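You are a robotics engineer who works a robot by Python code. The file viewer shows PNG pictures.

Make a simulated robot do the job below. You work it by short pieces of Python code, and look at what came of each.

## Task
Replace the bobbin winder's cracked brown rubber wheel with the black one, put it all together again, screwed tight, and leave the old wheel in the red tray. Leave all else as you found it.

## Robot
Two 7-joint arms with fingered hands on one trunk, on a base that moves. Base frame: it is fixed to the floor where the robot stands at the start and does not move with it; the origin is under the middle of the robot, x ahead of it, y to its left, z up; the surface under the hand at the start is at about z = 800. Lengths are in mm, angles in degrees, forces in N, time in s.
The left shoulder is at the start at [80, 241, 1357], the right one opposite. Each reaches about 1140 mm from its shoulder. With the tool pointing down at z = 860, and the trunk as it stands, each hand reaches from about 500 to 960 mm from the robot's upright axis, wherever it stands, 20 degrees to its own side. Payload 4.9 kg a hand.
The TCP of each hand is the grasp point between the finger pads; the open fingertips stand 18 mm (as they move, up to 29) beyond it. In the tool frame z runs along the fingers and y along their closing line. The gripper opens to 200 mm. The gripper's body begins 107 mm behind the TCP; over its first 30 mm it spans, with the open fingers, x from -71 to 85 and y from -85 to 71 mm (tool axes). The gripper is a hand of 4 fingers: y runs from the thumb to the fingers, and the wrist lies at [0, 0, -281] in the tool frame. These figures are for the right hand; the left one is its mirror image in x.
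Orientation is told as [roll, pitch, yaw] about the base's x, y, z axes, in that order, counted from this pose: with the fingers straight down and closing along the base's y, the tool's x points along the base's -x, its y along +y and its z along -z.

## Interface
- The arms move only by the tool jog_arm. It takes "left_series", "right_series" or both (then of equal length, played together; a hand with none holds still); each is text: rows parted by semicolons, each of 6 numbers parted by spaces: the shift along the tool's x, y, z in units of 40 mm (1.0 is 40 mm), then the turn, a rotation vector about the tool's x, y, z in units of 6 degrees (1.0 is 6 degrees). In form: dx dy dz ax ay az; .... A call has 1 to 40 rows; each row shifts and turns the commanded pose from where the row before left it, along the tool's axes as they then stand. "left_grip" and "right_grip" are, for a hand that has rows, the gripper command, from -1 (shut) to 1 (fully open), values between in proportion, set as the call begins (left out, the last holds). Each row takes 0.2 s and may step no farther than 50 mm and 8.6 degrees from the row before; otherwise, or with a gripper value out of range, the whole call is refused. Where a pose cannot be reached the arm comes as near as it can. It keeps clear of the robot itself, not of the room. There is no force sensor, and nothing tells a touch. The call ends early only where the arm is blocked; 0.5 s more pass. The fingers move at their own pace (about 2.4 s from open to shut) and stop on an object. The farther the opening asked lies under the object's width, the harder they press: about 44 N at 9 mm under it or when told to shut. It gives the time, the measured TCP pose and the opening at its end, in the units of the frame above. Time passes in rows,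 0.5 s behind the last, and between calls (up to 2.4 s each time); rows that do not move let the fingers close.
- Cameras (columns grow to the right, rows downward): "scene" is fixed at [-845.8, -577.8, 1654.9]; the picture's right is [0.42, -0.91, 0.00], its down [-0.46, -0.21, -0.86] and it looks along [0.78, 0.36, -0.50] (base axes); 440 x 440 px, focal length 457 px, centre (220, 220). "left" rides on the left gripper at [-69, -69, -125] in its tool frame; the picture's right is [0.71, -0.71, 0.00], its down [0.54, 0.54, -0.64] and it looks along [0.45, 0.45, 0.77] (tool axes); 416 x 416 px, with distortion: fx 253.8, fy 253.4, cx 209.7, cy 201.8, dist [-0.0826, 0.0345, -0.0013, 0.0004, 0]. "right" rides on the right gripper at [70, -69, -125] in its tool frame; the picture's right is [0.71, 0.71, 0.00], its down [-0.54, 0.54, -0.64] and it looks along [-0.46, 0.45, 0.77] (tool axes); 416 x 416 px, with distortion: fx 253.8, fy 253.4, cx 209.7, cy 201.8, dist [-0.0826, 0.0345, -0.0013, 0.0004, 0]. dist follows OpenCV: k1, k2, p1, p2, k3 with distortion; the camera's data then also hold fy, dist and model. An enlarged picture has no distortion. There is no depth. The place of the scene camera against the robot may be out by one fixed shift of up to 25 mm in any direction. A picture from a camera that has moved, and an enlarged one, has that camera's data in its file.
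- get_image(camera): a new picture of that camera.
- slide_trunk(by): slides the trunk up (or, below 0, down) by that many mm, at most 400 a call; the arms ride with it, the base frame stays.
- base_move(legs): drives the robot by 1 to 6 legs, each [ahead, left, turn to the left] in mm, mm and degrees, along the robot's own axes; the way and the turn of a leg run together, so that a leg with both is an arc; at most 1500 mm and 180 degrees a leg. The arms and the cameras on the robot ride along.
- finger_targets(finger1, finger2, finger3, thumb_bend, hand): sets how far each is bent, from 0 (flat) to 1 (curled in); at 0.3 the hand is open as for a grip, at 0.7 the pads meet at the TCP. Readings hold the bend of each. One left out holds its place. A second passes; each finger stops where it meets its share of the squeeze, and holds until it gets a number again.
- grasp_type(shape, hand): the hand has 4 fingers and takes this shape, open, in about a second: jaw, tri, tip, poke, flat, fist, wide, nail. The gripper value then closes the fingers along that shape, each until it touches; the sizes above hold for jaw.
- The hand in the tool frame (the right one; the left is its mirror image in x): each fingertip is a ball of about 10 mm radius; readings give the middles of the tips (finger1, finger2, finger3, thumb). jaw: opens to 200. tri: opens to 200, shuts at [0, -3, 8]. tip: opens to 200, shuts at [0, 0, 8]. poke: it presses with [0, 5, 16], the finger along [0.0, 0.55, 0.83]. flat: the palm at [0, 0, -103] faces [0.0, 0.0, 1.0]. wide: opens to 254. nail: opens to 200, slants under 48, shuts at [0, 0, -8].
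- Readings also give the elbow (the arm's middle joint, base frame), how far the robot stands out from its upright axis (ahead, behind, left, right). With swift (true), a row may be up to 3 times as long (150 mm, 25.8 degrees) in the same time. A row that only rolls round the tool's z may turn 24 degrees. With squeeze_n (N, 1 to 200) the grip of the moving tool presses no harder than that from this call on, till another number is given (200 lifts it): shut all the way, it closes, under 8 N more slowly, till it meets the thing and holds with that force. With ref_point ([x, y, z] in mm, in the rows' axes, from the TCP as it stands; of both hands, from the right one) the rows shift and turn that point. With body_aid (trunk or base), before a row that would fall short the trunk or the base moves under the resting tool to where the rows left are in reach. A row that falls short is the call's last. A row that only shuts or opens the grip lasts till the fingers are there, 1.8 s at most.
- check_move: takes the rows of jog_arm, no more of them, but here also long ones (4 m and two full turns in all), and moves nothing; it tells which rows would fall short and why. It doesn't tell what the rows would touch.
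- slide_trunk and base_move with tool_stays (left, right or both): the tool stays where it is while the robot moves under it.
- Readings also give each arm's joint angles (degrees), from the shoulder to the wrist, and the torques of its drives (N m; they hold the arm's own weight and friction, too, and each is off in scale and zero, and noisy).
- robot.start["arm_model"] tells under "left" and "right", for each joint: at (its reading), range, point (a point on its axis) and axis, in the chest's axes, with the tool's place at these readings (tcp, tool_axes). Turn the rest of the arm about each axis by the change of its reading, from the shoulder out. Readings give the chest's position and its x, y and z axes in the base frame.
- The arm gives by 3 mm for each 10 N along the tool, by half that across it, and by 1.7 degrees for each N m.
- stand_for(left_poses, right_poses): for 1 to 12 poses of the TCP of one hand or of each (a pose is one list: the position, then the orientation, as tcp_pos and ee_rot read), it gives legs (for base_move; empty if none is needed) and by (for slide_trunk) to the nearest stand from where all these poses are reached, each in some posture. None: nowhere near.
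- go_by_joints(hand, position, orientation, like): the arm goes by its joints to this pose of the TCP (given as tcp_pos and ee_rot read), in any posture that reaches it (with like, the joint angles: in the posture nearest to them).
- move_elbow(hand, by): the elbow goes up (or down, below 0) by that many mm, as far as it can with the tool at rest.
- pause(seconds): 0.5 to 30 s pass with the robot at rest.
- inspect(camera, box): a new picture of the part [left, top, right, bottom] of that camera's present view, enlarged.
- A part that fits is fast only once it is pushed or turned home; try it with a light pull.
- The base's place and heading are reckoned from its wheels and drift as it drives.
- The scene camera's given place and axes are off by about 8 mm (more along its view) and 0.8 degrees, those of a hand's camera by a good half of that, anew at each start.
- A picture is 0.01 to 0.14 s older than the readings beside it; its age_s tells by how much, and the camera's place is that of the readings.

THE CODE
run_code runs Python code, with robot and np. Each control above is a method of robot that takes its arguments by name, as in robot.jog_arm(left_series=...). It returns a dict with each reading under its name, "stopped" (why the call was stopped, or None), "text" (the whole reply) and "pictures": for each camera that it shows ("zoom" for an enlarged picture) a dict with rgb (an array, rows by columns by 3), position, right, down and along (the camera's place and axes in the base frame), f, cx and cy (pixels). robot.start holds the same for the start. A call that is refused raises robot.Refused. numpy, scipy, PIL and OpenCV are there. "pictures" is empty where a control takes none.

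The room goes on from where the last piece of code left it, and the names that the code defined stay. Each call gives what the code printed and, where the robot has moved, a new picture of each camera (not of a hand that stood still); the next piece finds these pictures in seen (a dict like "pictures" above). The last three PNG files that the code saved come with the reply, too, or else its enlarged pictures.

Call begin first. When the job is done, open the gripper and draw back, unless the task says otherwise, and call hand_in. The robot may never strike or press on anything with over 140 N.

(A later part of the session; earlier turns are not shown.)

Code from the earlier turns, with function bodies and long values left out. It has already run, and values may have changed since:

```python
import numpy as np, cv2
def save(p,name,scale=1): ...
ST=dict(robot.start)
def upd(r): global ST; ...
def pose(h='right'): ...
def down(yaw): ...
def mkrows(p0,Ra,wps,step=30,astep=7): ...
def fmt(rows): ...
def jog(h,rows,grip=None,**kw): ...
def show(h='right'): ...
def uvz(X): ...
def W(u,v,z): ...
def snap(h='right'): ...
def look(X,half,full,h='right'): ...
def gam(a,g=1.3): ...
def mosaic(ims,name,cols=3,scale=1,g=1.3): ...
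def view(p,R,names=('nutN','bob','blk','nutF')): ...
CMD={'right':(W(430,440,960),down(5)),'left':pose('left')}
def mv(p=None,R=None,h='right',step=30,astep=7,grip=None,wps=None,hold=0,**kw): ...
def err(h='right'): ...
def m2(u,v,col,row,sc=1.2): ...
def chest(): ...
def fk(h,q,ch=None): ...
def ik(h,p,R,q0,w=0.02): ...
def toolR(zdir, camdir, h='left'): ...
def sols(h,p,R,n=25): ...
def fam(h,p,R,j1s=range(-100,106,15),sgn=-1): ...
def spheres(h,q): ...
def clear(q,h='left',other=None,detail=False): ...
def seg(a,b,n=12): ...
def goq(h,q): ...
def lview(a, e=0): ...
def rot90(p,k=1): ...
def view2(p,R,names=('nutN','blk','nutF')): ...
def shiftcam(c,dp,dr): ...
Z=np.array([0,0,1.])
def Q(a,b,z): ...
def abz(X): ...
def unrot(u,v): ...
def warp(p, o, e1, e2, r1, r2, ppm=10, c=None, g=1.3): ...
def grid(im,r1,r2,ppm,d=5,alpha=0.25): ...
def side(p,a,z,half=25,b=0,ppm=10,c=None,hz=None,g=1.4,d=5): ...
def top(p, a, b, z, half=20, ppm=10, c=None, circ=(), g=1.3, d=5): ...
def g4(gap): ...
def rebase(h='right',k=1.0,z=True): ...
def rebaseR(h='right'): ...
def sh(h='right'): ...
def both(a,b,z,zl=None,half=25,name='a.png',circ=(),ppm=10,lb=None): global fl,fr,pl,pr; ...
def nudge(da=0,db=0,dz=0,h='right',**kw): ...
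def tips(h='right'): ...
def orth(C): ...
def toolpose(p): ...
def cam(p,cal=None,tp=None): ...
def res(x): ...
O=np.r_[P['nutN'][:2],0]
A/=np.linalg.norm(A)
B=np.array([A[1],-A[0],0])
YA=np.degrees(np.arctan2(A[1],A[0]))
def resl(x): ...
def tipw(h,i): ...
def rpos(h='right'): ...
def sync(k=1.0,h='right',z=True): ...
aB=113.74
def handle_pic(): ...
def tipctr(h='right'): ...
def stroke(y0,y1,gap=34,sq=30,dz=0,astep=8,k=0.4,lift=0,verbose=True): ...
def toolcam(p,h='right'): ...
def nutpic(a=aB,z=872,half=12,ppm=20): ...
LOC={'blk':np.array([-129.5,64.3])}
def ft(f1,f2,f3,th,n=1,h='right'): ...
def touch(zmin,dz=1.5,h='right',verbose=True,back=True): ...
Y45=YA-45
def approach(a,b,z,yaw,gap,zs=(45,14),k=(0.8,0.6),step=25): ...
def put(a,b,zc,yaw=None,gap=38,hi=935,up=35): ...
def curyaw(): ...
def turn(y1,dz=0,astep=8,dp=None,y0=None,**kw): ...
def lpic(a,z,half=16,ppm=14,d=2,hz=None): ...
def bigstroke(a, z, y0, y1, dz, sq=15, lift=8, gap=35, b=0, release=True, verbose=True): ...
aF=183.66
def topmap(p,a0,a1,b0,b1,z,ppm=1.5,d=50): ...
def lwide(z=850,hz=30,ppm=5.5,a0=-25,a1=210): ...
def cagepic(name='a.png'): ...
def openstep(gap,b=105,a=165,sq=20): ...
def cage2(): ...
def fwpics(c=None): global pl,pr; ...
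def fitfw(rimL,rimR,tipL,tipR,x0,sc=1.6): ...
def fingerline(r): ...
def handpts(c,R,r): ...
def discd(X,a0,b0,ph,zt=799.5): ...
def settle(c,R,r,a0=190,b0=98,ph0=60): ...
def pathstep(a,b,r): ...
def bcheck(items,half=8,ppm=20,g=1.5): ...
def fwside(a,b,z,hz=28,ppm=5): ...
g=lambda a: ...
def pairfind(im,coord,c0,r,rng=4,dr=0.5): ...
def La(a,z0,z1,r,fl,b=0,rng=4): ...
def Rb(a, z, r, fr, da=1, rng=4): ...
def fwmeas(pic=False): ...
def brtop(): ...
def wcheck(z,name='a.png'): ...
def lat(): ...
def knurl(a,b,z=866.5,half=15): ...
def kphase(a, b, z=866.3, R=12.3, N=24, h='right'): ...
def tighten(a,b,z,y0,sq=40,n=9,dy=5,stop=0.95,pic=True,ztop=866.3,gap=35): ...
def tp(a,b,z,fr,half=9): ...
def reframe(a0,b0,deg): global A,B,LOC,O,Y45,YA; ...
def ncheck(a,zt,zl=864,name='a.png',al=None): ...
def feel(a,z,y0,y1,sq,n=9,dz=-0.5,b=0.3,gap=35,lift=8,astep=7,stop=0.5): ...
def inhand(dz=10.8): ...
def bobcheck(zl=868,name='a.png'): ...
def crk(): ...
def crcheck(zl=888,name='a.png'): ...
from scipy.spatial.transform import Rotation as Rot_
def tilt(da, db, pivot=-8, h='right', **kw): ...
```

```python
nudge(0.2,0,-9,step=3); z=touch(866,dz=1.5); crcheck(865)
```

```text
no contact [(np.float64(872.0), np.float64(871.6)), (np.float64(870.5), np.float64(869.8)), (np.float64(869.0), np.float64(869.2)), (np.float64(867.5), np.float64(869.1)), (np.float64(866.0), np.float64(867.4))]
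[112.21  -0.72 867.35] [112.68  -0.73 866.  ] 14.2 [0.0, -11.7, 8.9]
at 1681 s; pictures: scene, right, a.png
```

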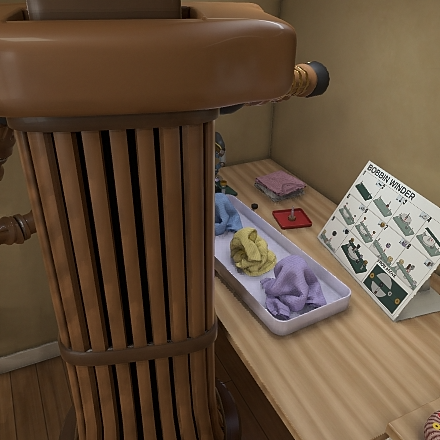

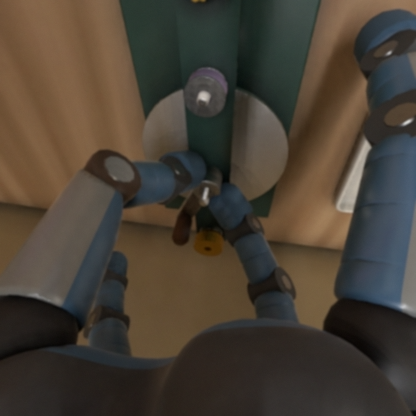

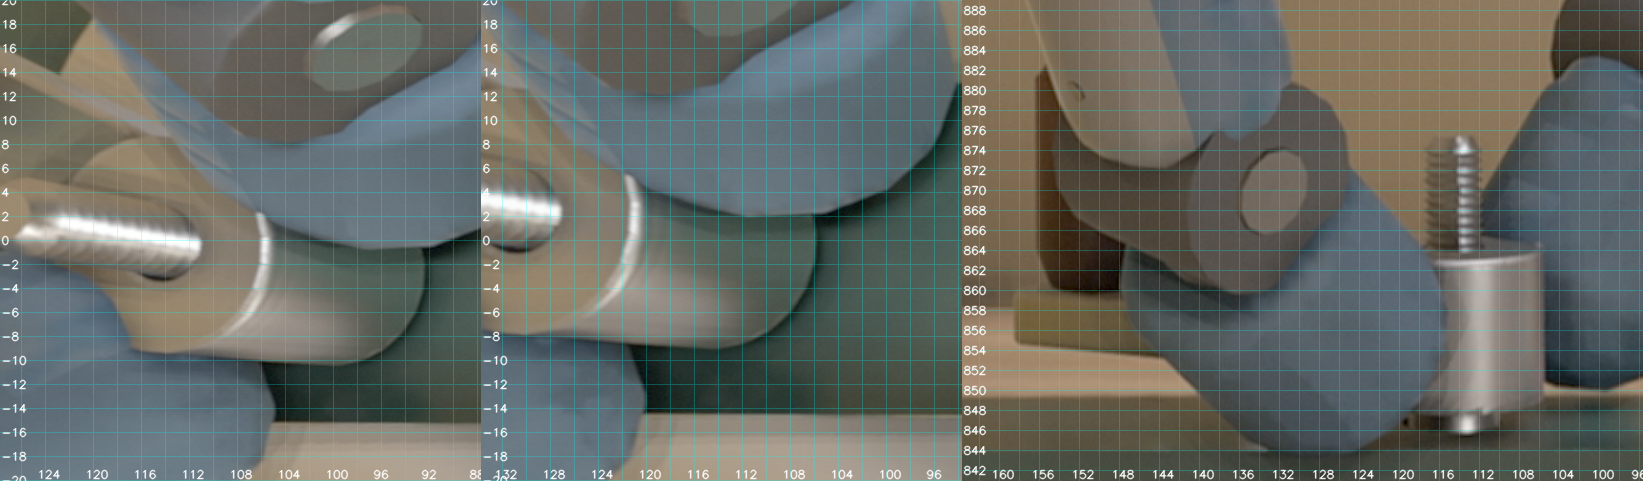

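```python
nudge(dz=2.0); mv(grip=g4(32)); nudge(dz=10,step=4); nudge(dz=40,step=12); mv(Q(80,20,950),down(Y45),step=20)
save(lwide(855,35,a0=-40,a1=225,ppm=5),'b.png')
mv(Q(20,40,950),step=20); upd(robot.grasp_type(shape='jaw',hand='right')); mv(grip=g4(38))
a,b=LOC['blk']; mv(Q(a,b,950),step=25); mv(Q(a,b,885),step=20); print(sync(0.8))
fr=snap(); i1=top(look(Q(a,b,815),25,fr),a,b,815.8,22,12,d=5,g=2.0,circ=[(a,b,12.5),(a,b,3)])
i2=top(fr,a,b-10,830,90,3,d=10,g=1.3)
mosaic([i1,i2],'a.png',2,1,1)
```

```text
[-0.21  1.87  0.26]
at 1696 s; pictures: scene, right, b.png, a.png
```

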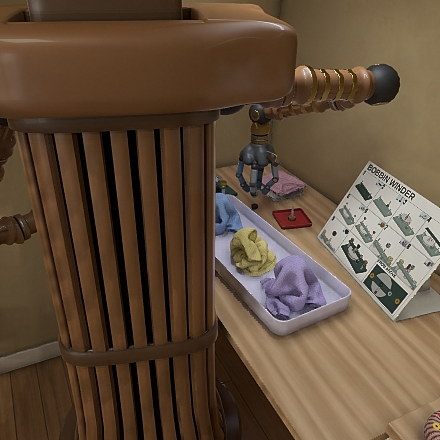

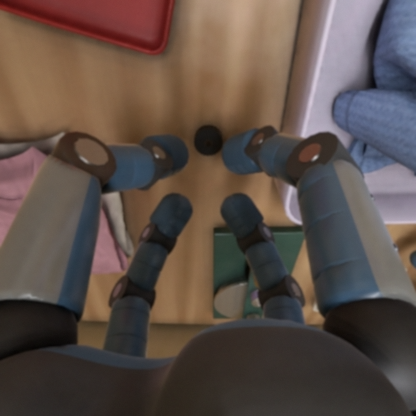

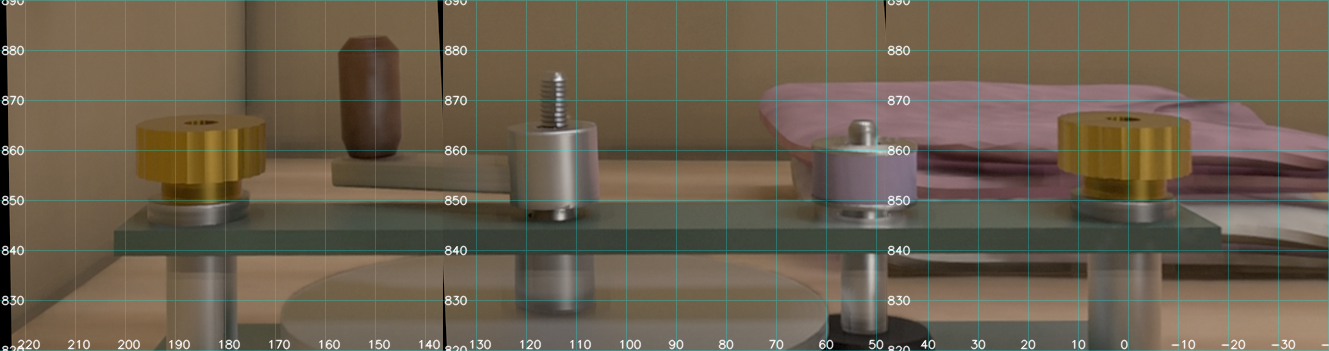

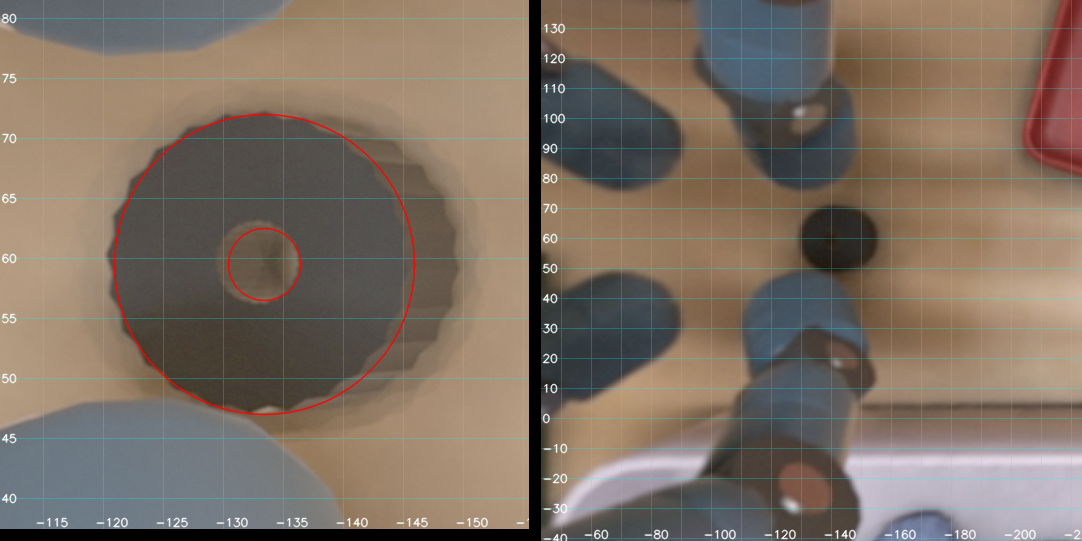

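```python
mv(Q(a,b,935),step=20); mv(Q(aB,0,935),down(Y45),grip=g4(60),step=25); sync(0.8)
i0=handle_pic()
turn(YA+15,astep=15); mv(grip=g4(38)); mv(Q(aB,0,908),step=12); sync(0.6); mv(Q(aB,0,884),step=8)
turn(YA-59,astep=5); turn(Y45,astep=5); mv(Q(aB,0,935),grip=g4(60),step=15); mv(grip=g4(60))
i1=handle_pic(); mosaic([i0,i1],'a.png',2,1,1)
```

```text
at 1710 s; pictures: scene, right, a.png
```

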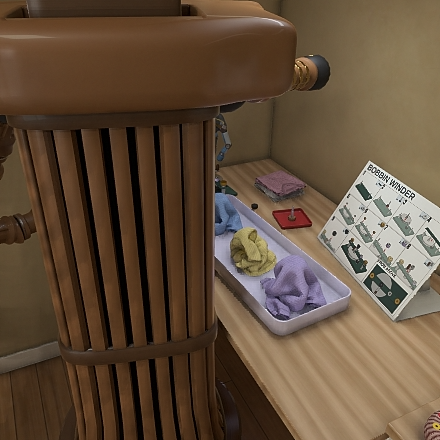

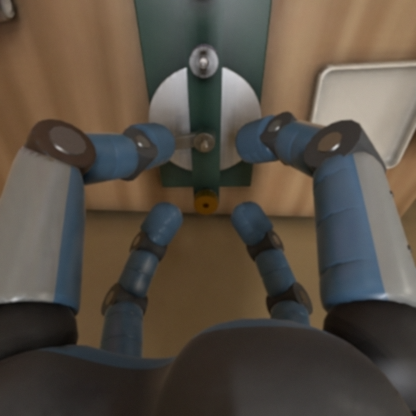

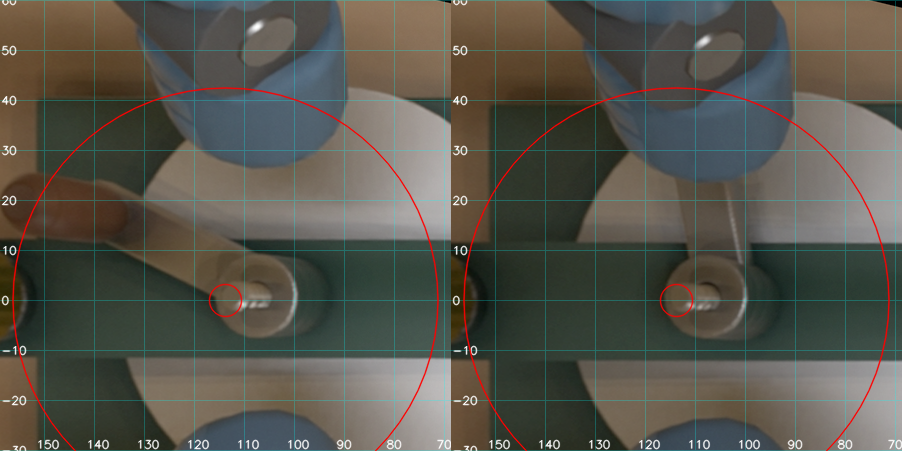

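```python
mv(Q(-133,59.7,935),grip=g4(36),step=25); approach(-133.0,59.7,819.2,Y45,36)
mv(grip=-1,squeeze_n=18); print(ST['right_fingertips'],ST['right_finger_gap'],abz(rpos()))
nudge(dz=24,step=8); print(ST['right_finger_gap'])
mv(Q(-125,59,925),step=20); mv(Q(aB,0,925),step=22); print(sync(0.8)); mv(Q(aB,0,908),step=10); print(sync(0.6)); mv(Q(aB,0,900),step=6)
def kcheck(zl=880,name='a.png'):
    fr=snap(); zt=rpos()[2]-4; print(abz(rpos()),abz(CMD['right'][0]),ST['right_finger_gap'])
    i1=top(look(Q(aB-8,0,zt),24,fr),aB-8,0,zt,20,12,d=2,g=2.0)
    i2=top(look(Q(52,0,862),24,fr),52,0,862,20,12,d=2,g=1.5)
    i3=top(look(Q(aF,0,866),24,fr),aF,0,866,20,12,d=2,g=1.8)
    mosaic([i1,i2,i3,lpic(aB+1,zl,16,15)],name,4,1,1)
kcheck()
```

```text
approach [ 0.99 -1.39 -0.4 ] [ 0.55  1.25 -1.02] [-0.21  0.88  1.27]
[[18.8, 1.8, 6.9], [-1.9, 19.1, 8.0], [-18.5, -1.4, 7.6], [0.0, -18.9, 8.6]] 19.1 [-133.39   60.8   820.47]
19.6
[-0.23  0.57 -1.09]
[-0.69 -0.24  0.05]
[112.38   0.5  900.35] [113.74  -0.   900.  ] 19.5
at 1724 s; pictures: scene, right, a.png
```

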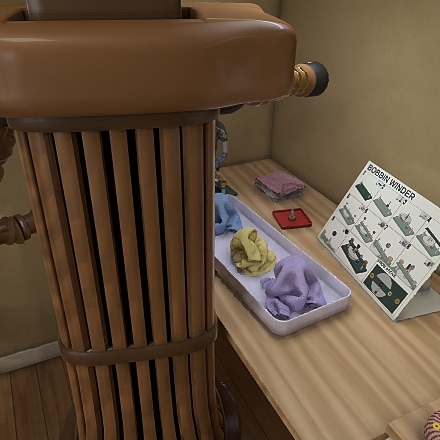

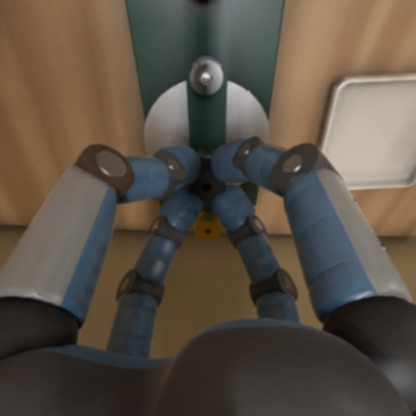

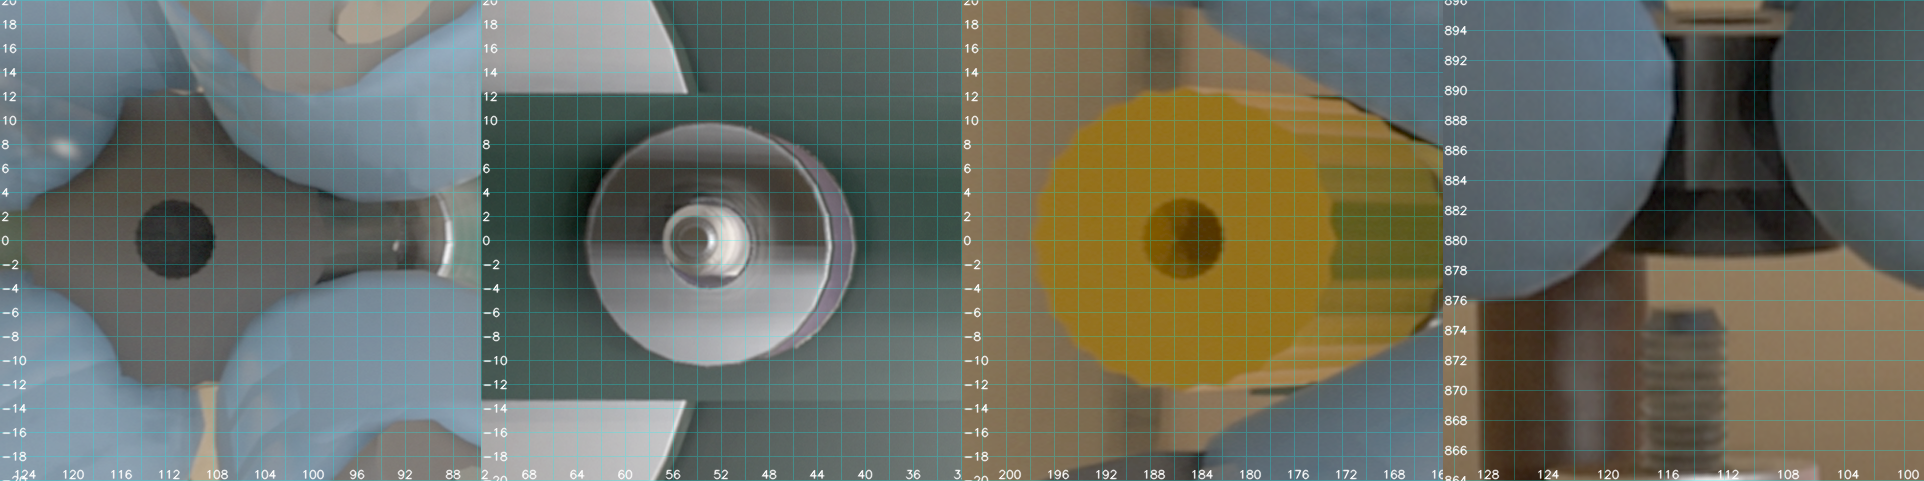

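```python
nudge(2.6,0,-2.0); kcheck()
```

```text
[115.77  -0.26 898.85] [116.34  -0.   898.  ] 19.5
at 1725 s; pictures: scene, a.png
```

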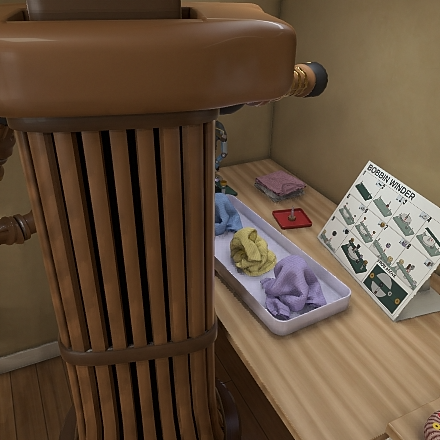

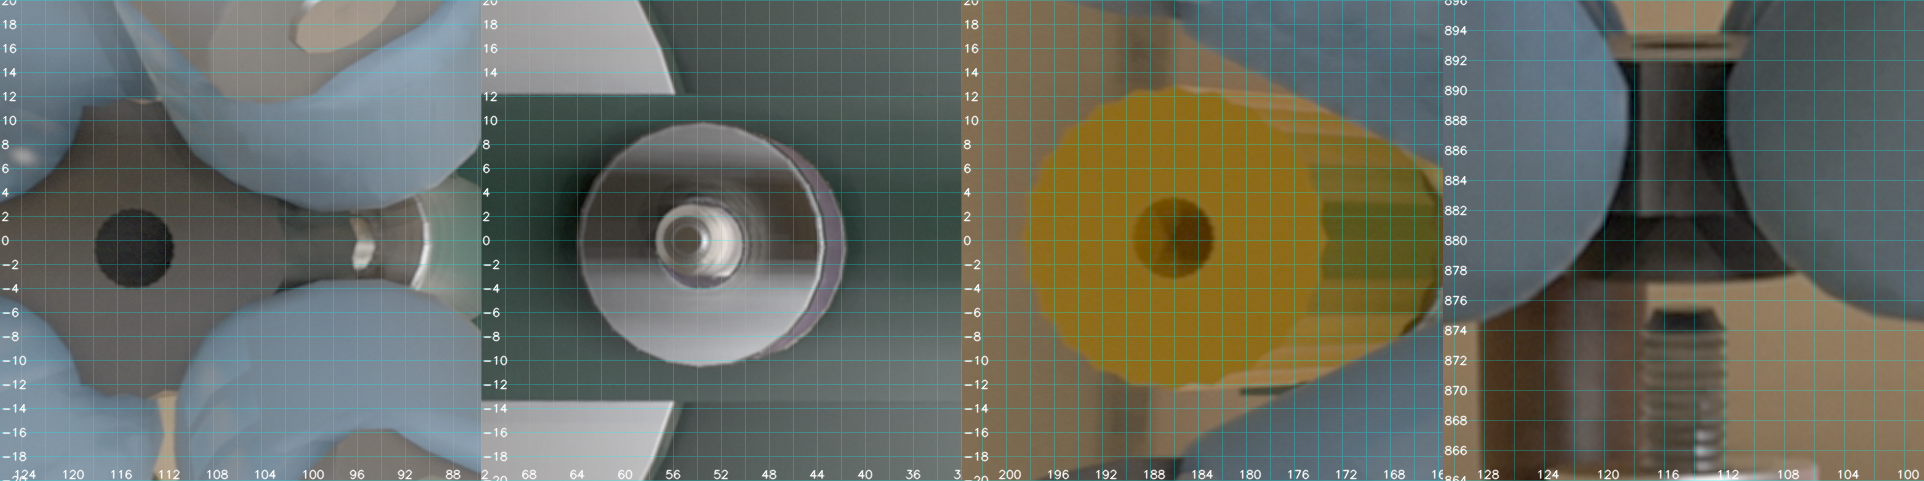

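```python
nudge(-0.4,0.7,-1.0); z=touch(885.5,dz=1.3); kcheck(874)
```

```text
contact at 892.9 [(np.float64(895.7), np.float64(896.5)), (np.float64(894.4), np.float64(895.2)), (np.float64(893.1), np.float64(893.0)), (np.float64(891.8), np.float64(892.2)), (np.float64(890.5), np.float64(892.9))]
[116.26   0.64 893.24] [115.94   0.7  891.91] 19.5
at 1728 s; pictures: scene, right, a.png
```

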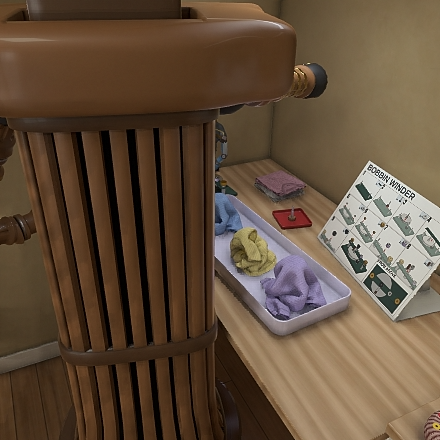

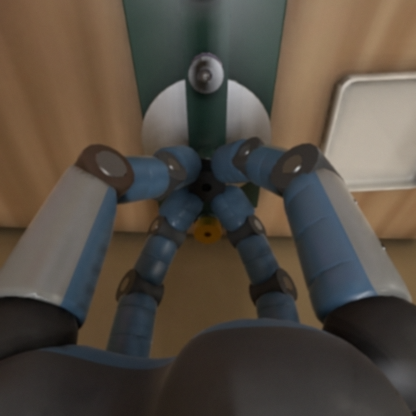

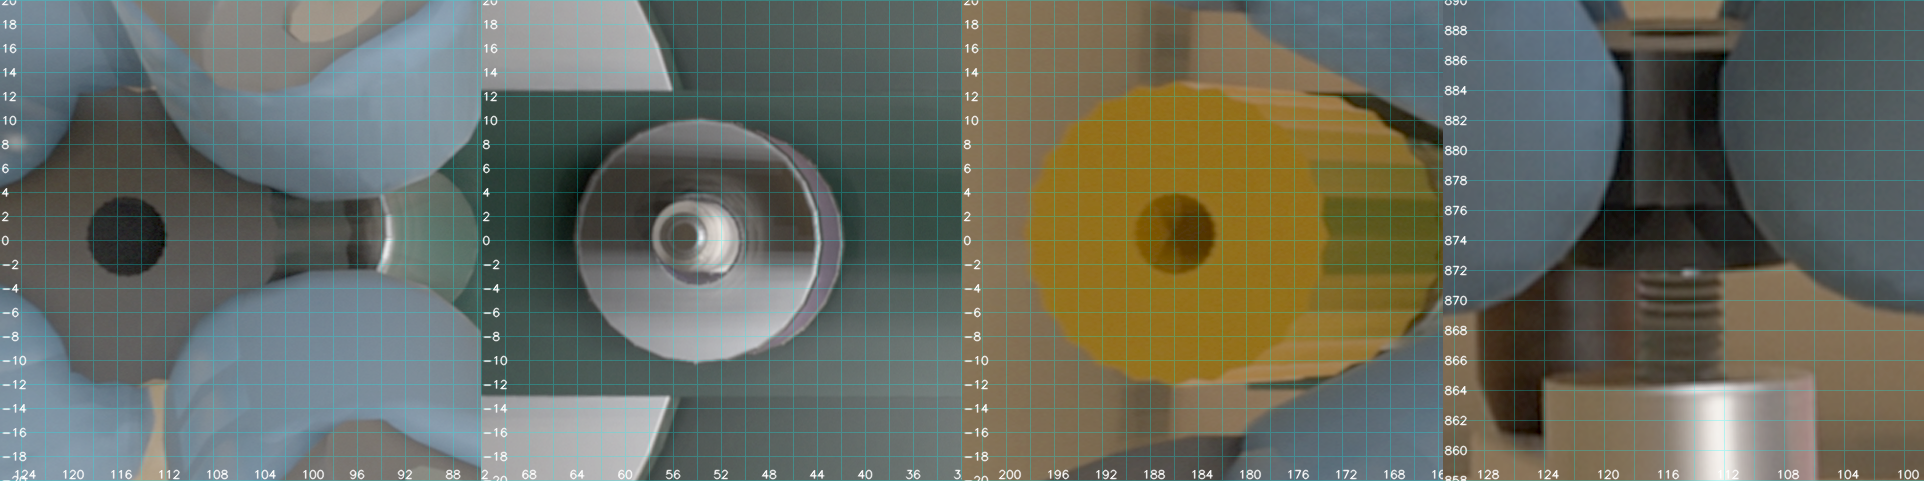

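```python
ims=[]
for i in range(4):
    nudge(-0.1,0,-1.4); print(abz(rpos()),abz(CMD['right'][0]),ST['right_joint torques'][1],ST['right_joint torques'][3]); ims.append(lpic(aB+1,874,14,14))
mosaic(ims,'a.png',4,1,1)
```

```text
[115.23  -0.01 891.43] [115.84   0.7  890.51] 27.61 -1.77
[116.24   0.26 891.01] [115.74   0.7  889.11] 26.87 -1.45
[115.45  -0.47 888.68] [115.64   0.7  887.71] 27.96 -1.93
[115.44  -0.54 888.54] [115.54   0.7  886.31] 26.19 -2.03
at 1730 s; pictures: scene, right, a.png
```

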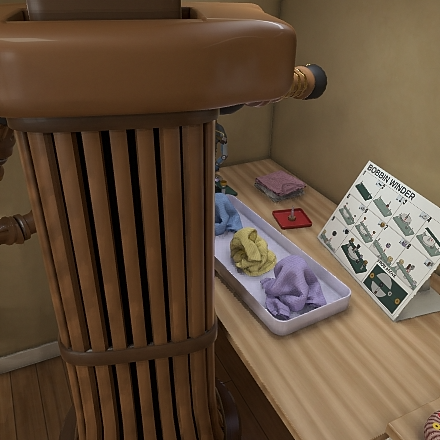

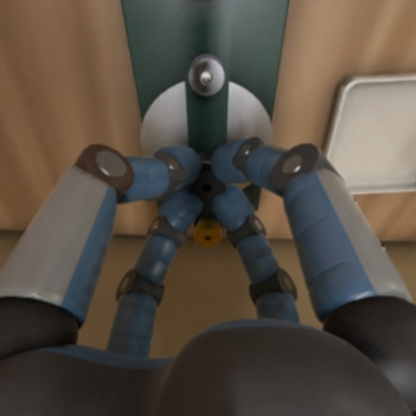

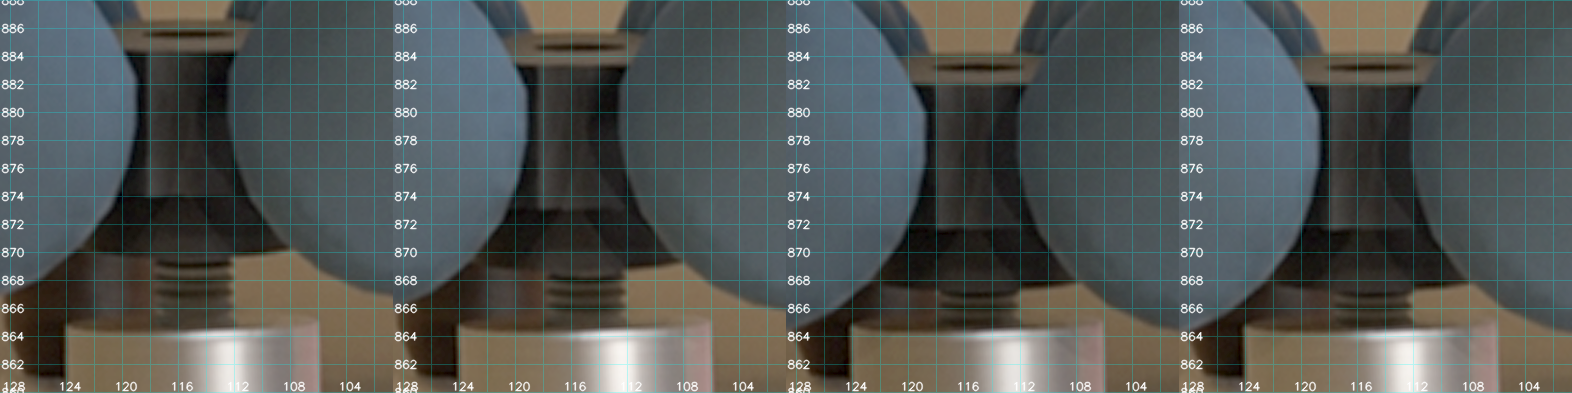

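```python
nudge(0,-0.3,1.0); turn(YA-135,dz=-0.25,astep=8); print(abz(rpos()),ST['right_finger_gap'],ST['right_joint torques'][-1]); mv(grip=g4(36))
ims=[lpic(aB+1,874,14,14)]
def cstroke(z,y0=None,y1=None,sq=15,dz=-0.5,a=None,b=0.0,gap=36,over=8,astep=8,release=True):
    y0=YA+45 if y0 is None else y0; y1=YA-135 if y1 is None else y1; a=aB+0.8 if a is None else a
    turn(y0+over,astep=8.5); turn(y0); sync(0.5); mv(Q(a,b,z))
    mv(grip=-1,squeeze_n=sq); c=tipctr(); e=rpos(); g0=ST['right_finger_gap']
    if g0>26: print('finger on handle?',g0); mv(grip=g4(gap)); return False
    turn(y1,dz=dz,y0=y0,dp=0.3*np.r_[c[:2],0],astep=astep)
    print('at',abz(e),'ctr',abz(O+c)[:2],'end',abz(rpos()),'gap',g0,ST['right_finger_gap'],'tq7',ST['right_joint torques'][-1],'lat',lat())
    if release: mv(grip=g4(gap))
    return True
cstroke(886.3); ims.append(lpic(aB+1,874,14,14))
mosaic(ims,'a.png',4,1,1); save(snap(),'c.png',2)
```

```text
[115.64  -0.15 888.56] 19.3 0.15
at [114.6    0.07 888.33] ctr [ 0.64 -0.71] end [115.06  -0.11 887.02] gap 18.5 18.3 tq7 0.16 lat [-0.2  1.   1.   0.3]
at 1749 s; pictures: scene, right, a.png, c.png
```

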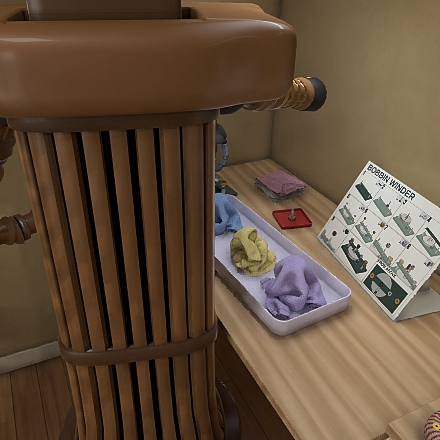

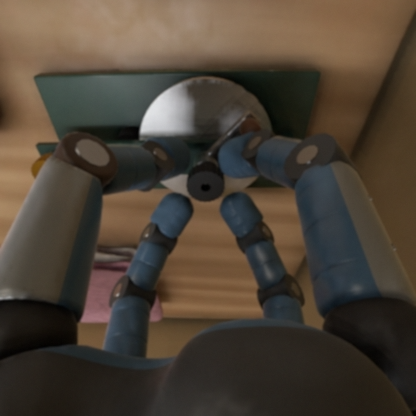

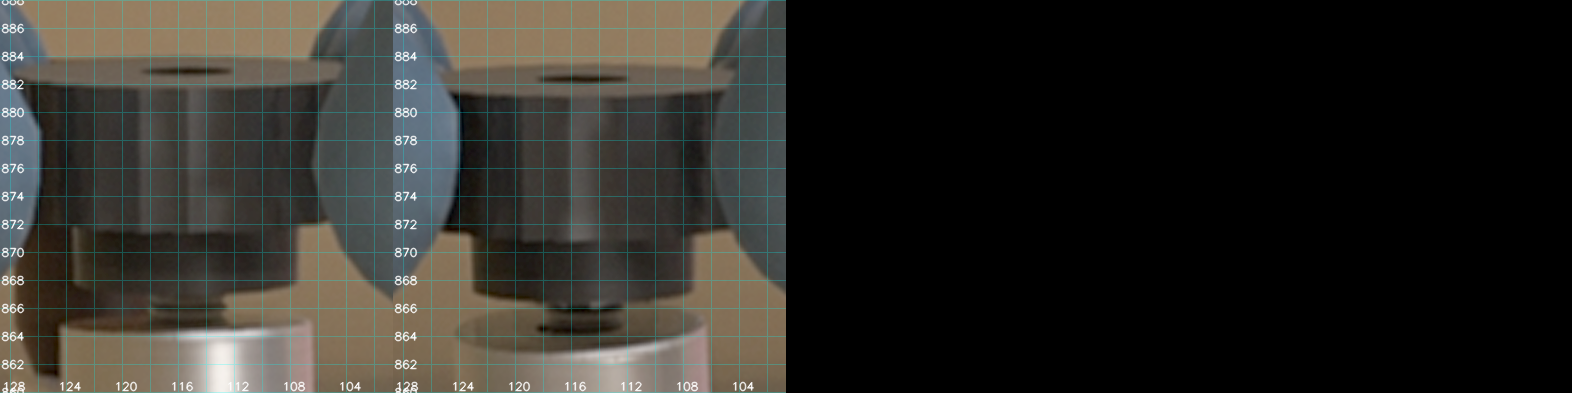

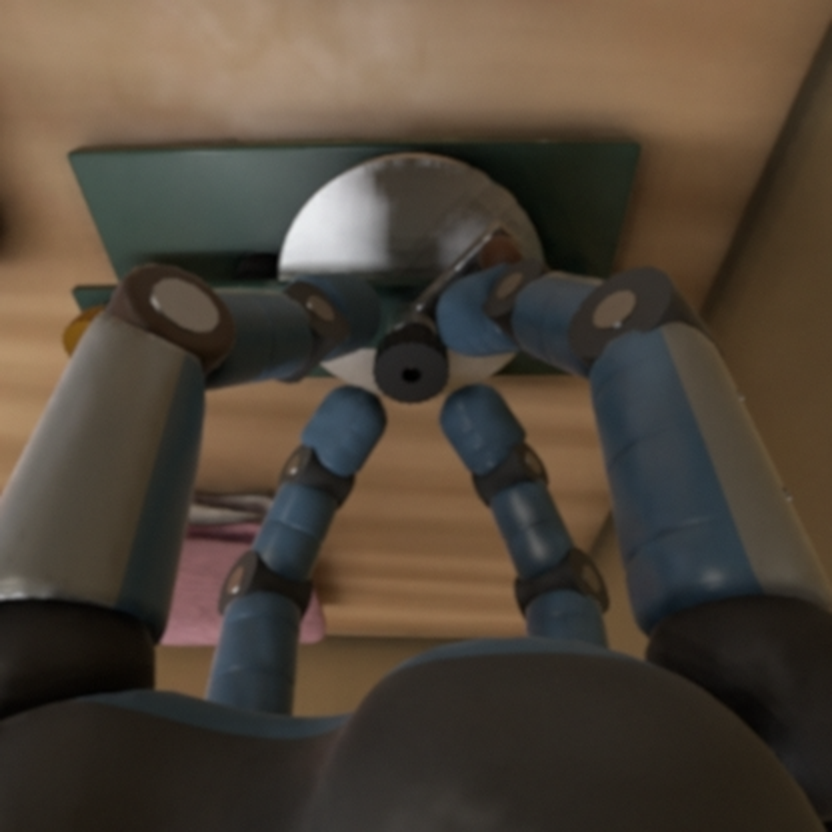

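```python
nudge(dz=25,step=8); turn(Y45,astep=15); mv(Q(aB,0,930),grip=g4(70),step=12); mv(grip=g4(70))
fr=snap(); i1=top(look(Q(aB,0,870),60,fr),aB,0,882,55,4.5,d=10,circ=[(aB,0,3.2),(aB,0,42.5)])
fl=snap('left'); i3=side(look(Q(aB+16,0,868),40,fl,'left'),aB+16,868,38,ppm=10,hz=24,d=2,g=1.7)
mosaic([i1,i3],'a.png',2,1,1)
```

```text
at 1754 s; pictures: scene, right, a.png
```

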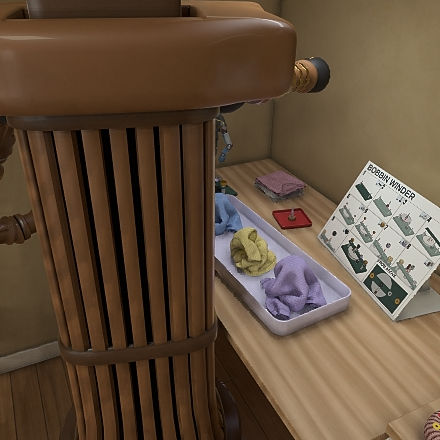

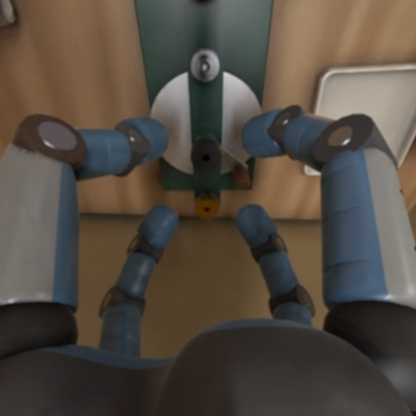

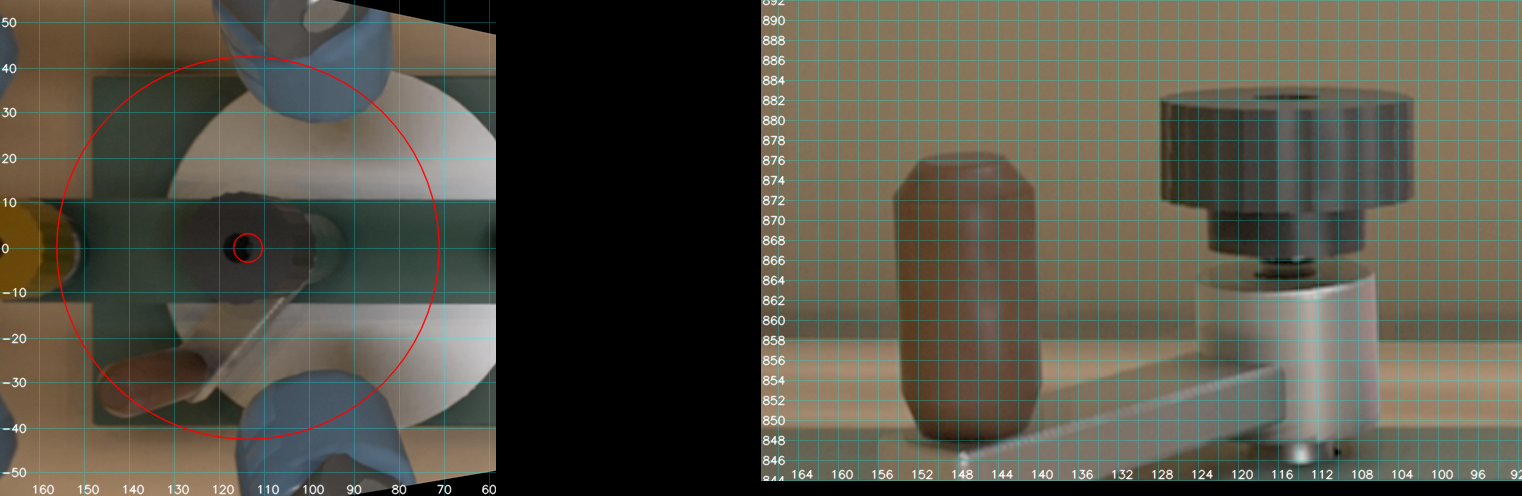

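```python
mv(grip=g4(38)); turn(YA+2,astep=15); sync(0.7); mv(Q(aB+0.8,0,905),step=12); sync(0.6); mv(Q(aB+0.8,0,880.5),step=8)
turn(YA-146,astep=6); print(ST['right_joint angles'] if 'right_joint angles' in ST else [k for k in ST if 'right' in k]); turn(YA-135,astep=6)
nudge(dz=30,step=10); turn(Y45,astep=15); mv(Q(aB,0,925),grip=g4(110),step=12); mv(grip=g4(110))
fr=snap(); i1=top(look(Q(aB,10,870),60,fr),aB,10,882,55,4.5,d=10,circ=[(aB,0,3.2),(aB,0,42.5)])
mosaic([i1,lpic(aB+1,868,18,13)],'a.png',2,1,1)
```

```text
[54.7, 73.3, -98.8, 96.7, 72.2, -83.4, 81.8]
at 1768 s; pictures: scene, right, a.png
```

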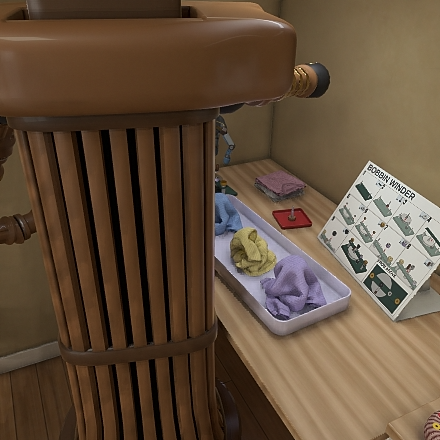

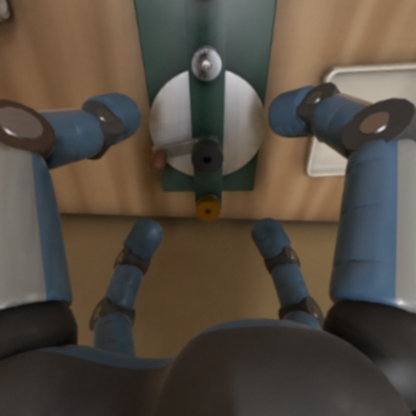

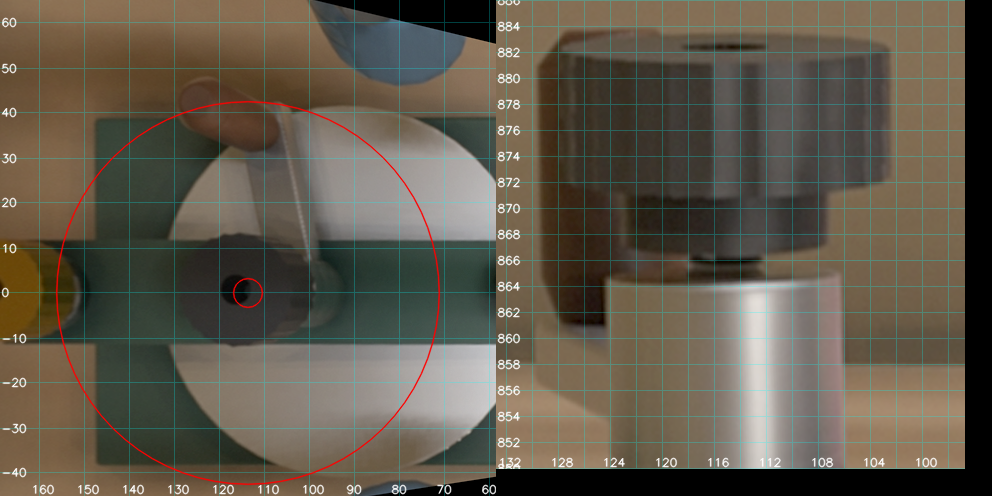

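```python
YH=YA-33
mv(grip=g4(35)); turn(YH,astep=10); mv(Q(aB+1,0,905),step=12); sync(0.7); mv(Q(aB+1,0,885),step=8); sync(0.4); mv(Q(aB+1,0,885))
ims=[]
def sstroke(amp=20,sq=14,dz=-0.12,gap=34,k=0.3):
    turn(YH+amp,astep=12); mv(grip=-1,squeeze_n=sq); c=tipctr(); g0=ST['right_finger_gap']
    if g0>26: print('finger on handle?',g0); mv(grip=g4(gap)); return False
    turn(YH-amp,dz=dz,dp=k*np.r_[c[:2],0],astep=8)
    print('ctr',abz(O+c)[:2],'pos',abz(pose()[0]),'gap',g0,ST['right_finger_gap'],'tq7',ST['right_joint torques'][-1],'lat',lat().round(1)); t=ST['right_joint torques'][-1]
    mv(grip=g4(gap)); return t
for i in range(16):
    t=sstroke()
    if t is False or t>0.42: break
    if i%4==3: turn(Y45); ims.append(lpic(aB+1,872,14,14))
mosaic(ims,'a.png',4,1,1)
```

```text
ctr [0.22 0.15] pos [115.5    0.91 884.2 ] gap 20.2 20.5 tq7 0.15 lat [ 0.   0.5 -0.9 -0.8]
ctr [-0.28  0.09] pos [115.54   0.27 883.3 ] gap 21.6 21.5 tq7 0.17 lat [-0.3 -0.2 -0.3  0.4]
ctr [0.19 0.3 ] pos [115.95  -0.52 882.9 ] gap 21.8 21.9 tq7 0.25 lat [-0.1  1.6  0.7 -0.5]
ctr [-0.03 -0.11] pos [113.53   0.73 883.2 ] gap 20.8 20.8 tq7 0.22 lat [-0.1 -0.3  0.4 -0.3]
ctr [-0.21 -0.2 ] pos [113.84   1.   883.  ] gap 20.8 19.7 tq7 0.13 lat [0.8 0.7 0.4 0.8]
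ctr [ 0.11 -0.9 ] pos [114.79   0.44 883.3 ] gap 22.9 22.4 tq7 0.15 lat [-0.3  0.1 -0.3  0.5]
ctr [1.02 0.49] pos [114.46   1.17 882.6 ] gap 20.8 21.1 tq7 0.15 lat [-0.2 -0.7 -0.2  0.4]
ctr [-0.31 -0.43] pos [116.73  -0.47 883.6 ] gap 21.9 22.0 tq7 0.26 lat [ 0.3  0.7 -0.2  0.2]
ctr [-0.12 -1.26] pos [114.64   0.05 883.2 ] gap 18.9 20.1 tq7 0.1 lat [-0.7  0.7 -0.3 -0.6]
ctr [ 0.05 -0.45] pos [114.87  -0.48 882.2 ] gap 19.7 19.7 tq7 0.14 lat [-0.4 -0.   0.5  0. ]
ctr [-1.01 -0.08] pos [114.58  -0.89 883.4 ] gap 18.7 19.5 tq7 0.18 lat [ 1.1  1.   0.1 -0.2]
ctr [1.23 0.44] pos [115.38  -0.11 883.1 ] gap 19.7 19.8 tq7 0.24 lat [ 1.8  0.2 -0.   0.1]
ctr [ 0.29 -1.01] pos [114.54   0.25 883.1 ] gap 19.8 19.3 tq7 0.17 lat [ 0.8  1.   1.3 -0.5]
ctr [-0.25  0.66] pos [115.18  -1.08 883.2 ] gap 18.9 18.8 tq7 0.14 lat [ 0.3 -0.   1.6 -0.2]
ctr [-0.87  0.  ] pos [115.18  -0.22 882.9 ] gap 20.6 19.1 tq7 0.28 lat [ 1.6  1.7 -0.7  0.3]
ctr [-0.25 -0.01] pos [115.4   -0.25 883.  ] gap 20.6 20.0 tq7 0.2 lat [-1.1 -0.2 -0.1  0.2]
at 1867 s; pictures: scene, right, a.png
```

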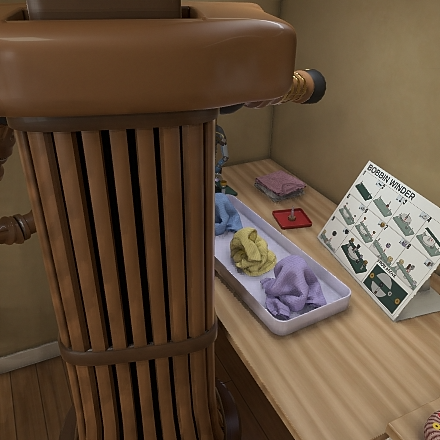

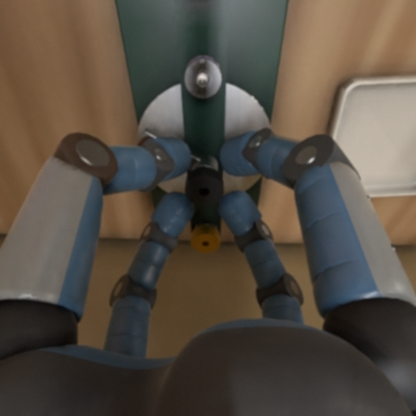

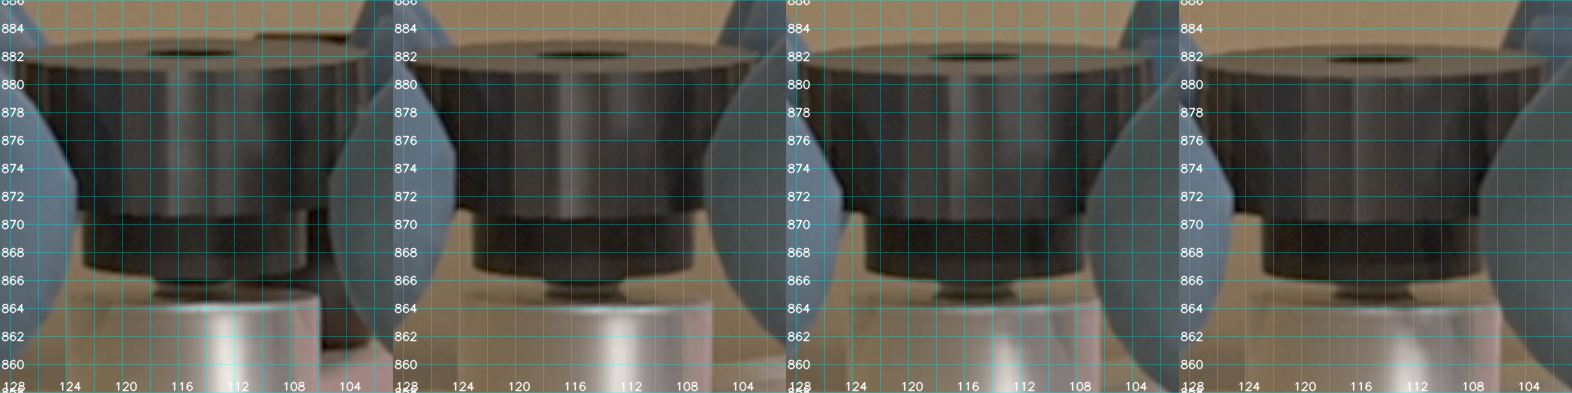

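```python
print(ST['time'],abz(rpos()),abz(CMD['right'][0]),ST['right_finger_gap'],ST['right_ee_rot'])
nudge(dz=28,step=8); mv(Q(aB,0,925),down(Y45),grip=g4(110),step=12); mv(grip=g4(110))
fr=snap(); i1=top(look(Q(aB,10,870),60,fr),aB,10,882,55,4.5,d=10,circ=[(aB,0,3.2),(aB,0,42.5)])
fl=snap('left'); i3=side(look(Q(aB-10,0,868),44,fl,'left'),aB-10,868,42,ppm=10,hz=24,d=2,g=1.7)
mosaic([i1,i3],'a.png',2,1,1)
print('left',abz(pose('left')[0]),ST['left_ee_rot'],ST['left_joint angles'])
```

```text
1867.3 [115.96  -1.78 882.19] [114.67  -0.69 883.08] 35.1 [0.2, 0.3, 9.2]
left [  67.42 -215.13  901.5 ] [-78.6, 44.8, 82.8] [77.9, 30.9, -129.5, 114.2, -7.8, -12.7, -103.5]
at 1870 s; pictures: scene, right, a.png
```

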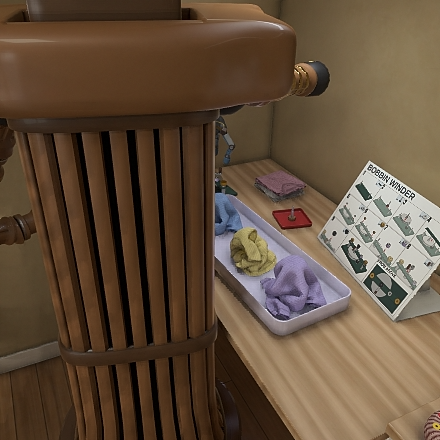

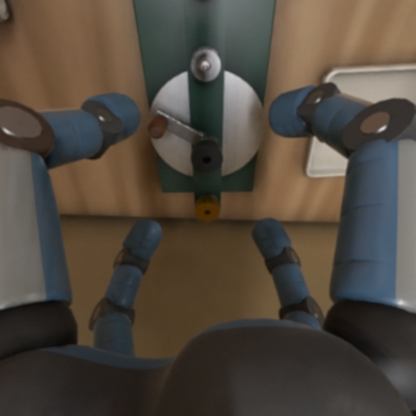

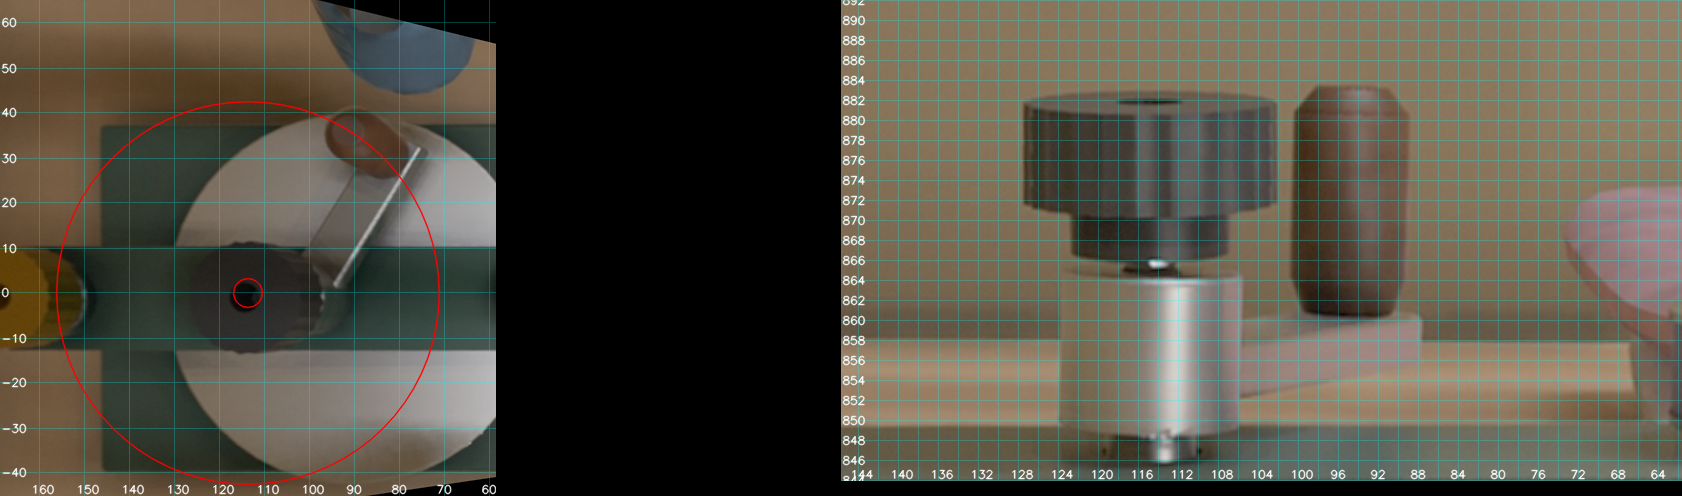

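```python
mv(Q(70,90,960),grip=g4(36),step=20)
CMD['left']=pose('left'); LV2=(CMD['left'][0].copy(),CMD['left'][1].copy())
p0=CMD['left'][0].copy(); p1=p0.copy(); p1[2]=985
wps=[(p1,None),(Q(106,-184,985),down(YA+90)),(Q(106,-184,900),None)]
rows=mkrows(CMD['left'][0],CMD['left'][1],wps,30,7); print(len(rows))
print(robot.check_move(left_series=';'.join(' '.join('%.4f'%v for v in r) for r in rows))['text'])
```

```text
19
every row is in reach
left fingertips at the last pose, as now bent (base frame): [[443.0, 300.0, 895.0], [463.0, 181.0, 894.0], [582.0, 201.0, 895.0], [562.0, 320.0, 896.0]]
at 1871 s; pictures: scene, right
```

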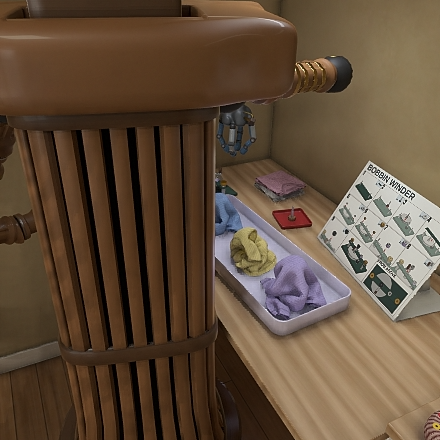

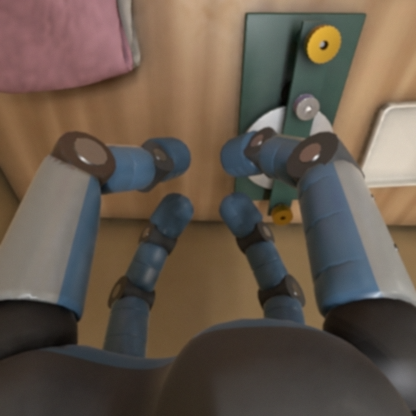

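```python
mv(wps=wps,h='left',step=25); ft(0.1,0.2,0.1,0.2,n=2,h='left'); print(sync(0.8,'left'),[tipw('left',i) for i in range(4)])
mv(Q(106,-183,845),h='left',step=12); print(sync(0.6,'left'),[tipw('left',i) for i in range(4)])
fr=snap(); i1=top(look(Q(aB,-20,835),80,fr),aB,-20,830,70,5,d=10,circ=[(aB,0,52),(*tipw('left',2)[:2],10)])
fl=snap('left'); mosaic([i1,fl['rgb']],'a.png',2,1,1)
```

```text
[0.32 0.76 3.41] [array([ 104.81, -321.15,  911.96]), array([ -18.95, -181.99,  902.01]), array([106.41, -44.75, 912.34]), array([ 230.73, -183.59,  904.59])]
[-0.23 -0.33  1.56] [array([ 104.48, -321.96,  855.06]), array([ -19.54, -183.02,  845.33]), array([105.6 , -45.56, 855.44]), array([ 230.15, -184.18,  847.47])]
at 1879 s; pictures: scene, left, a.png
```

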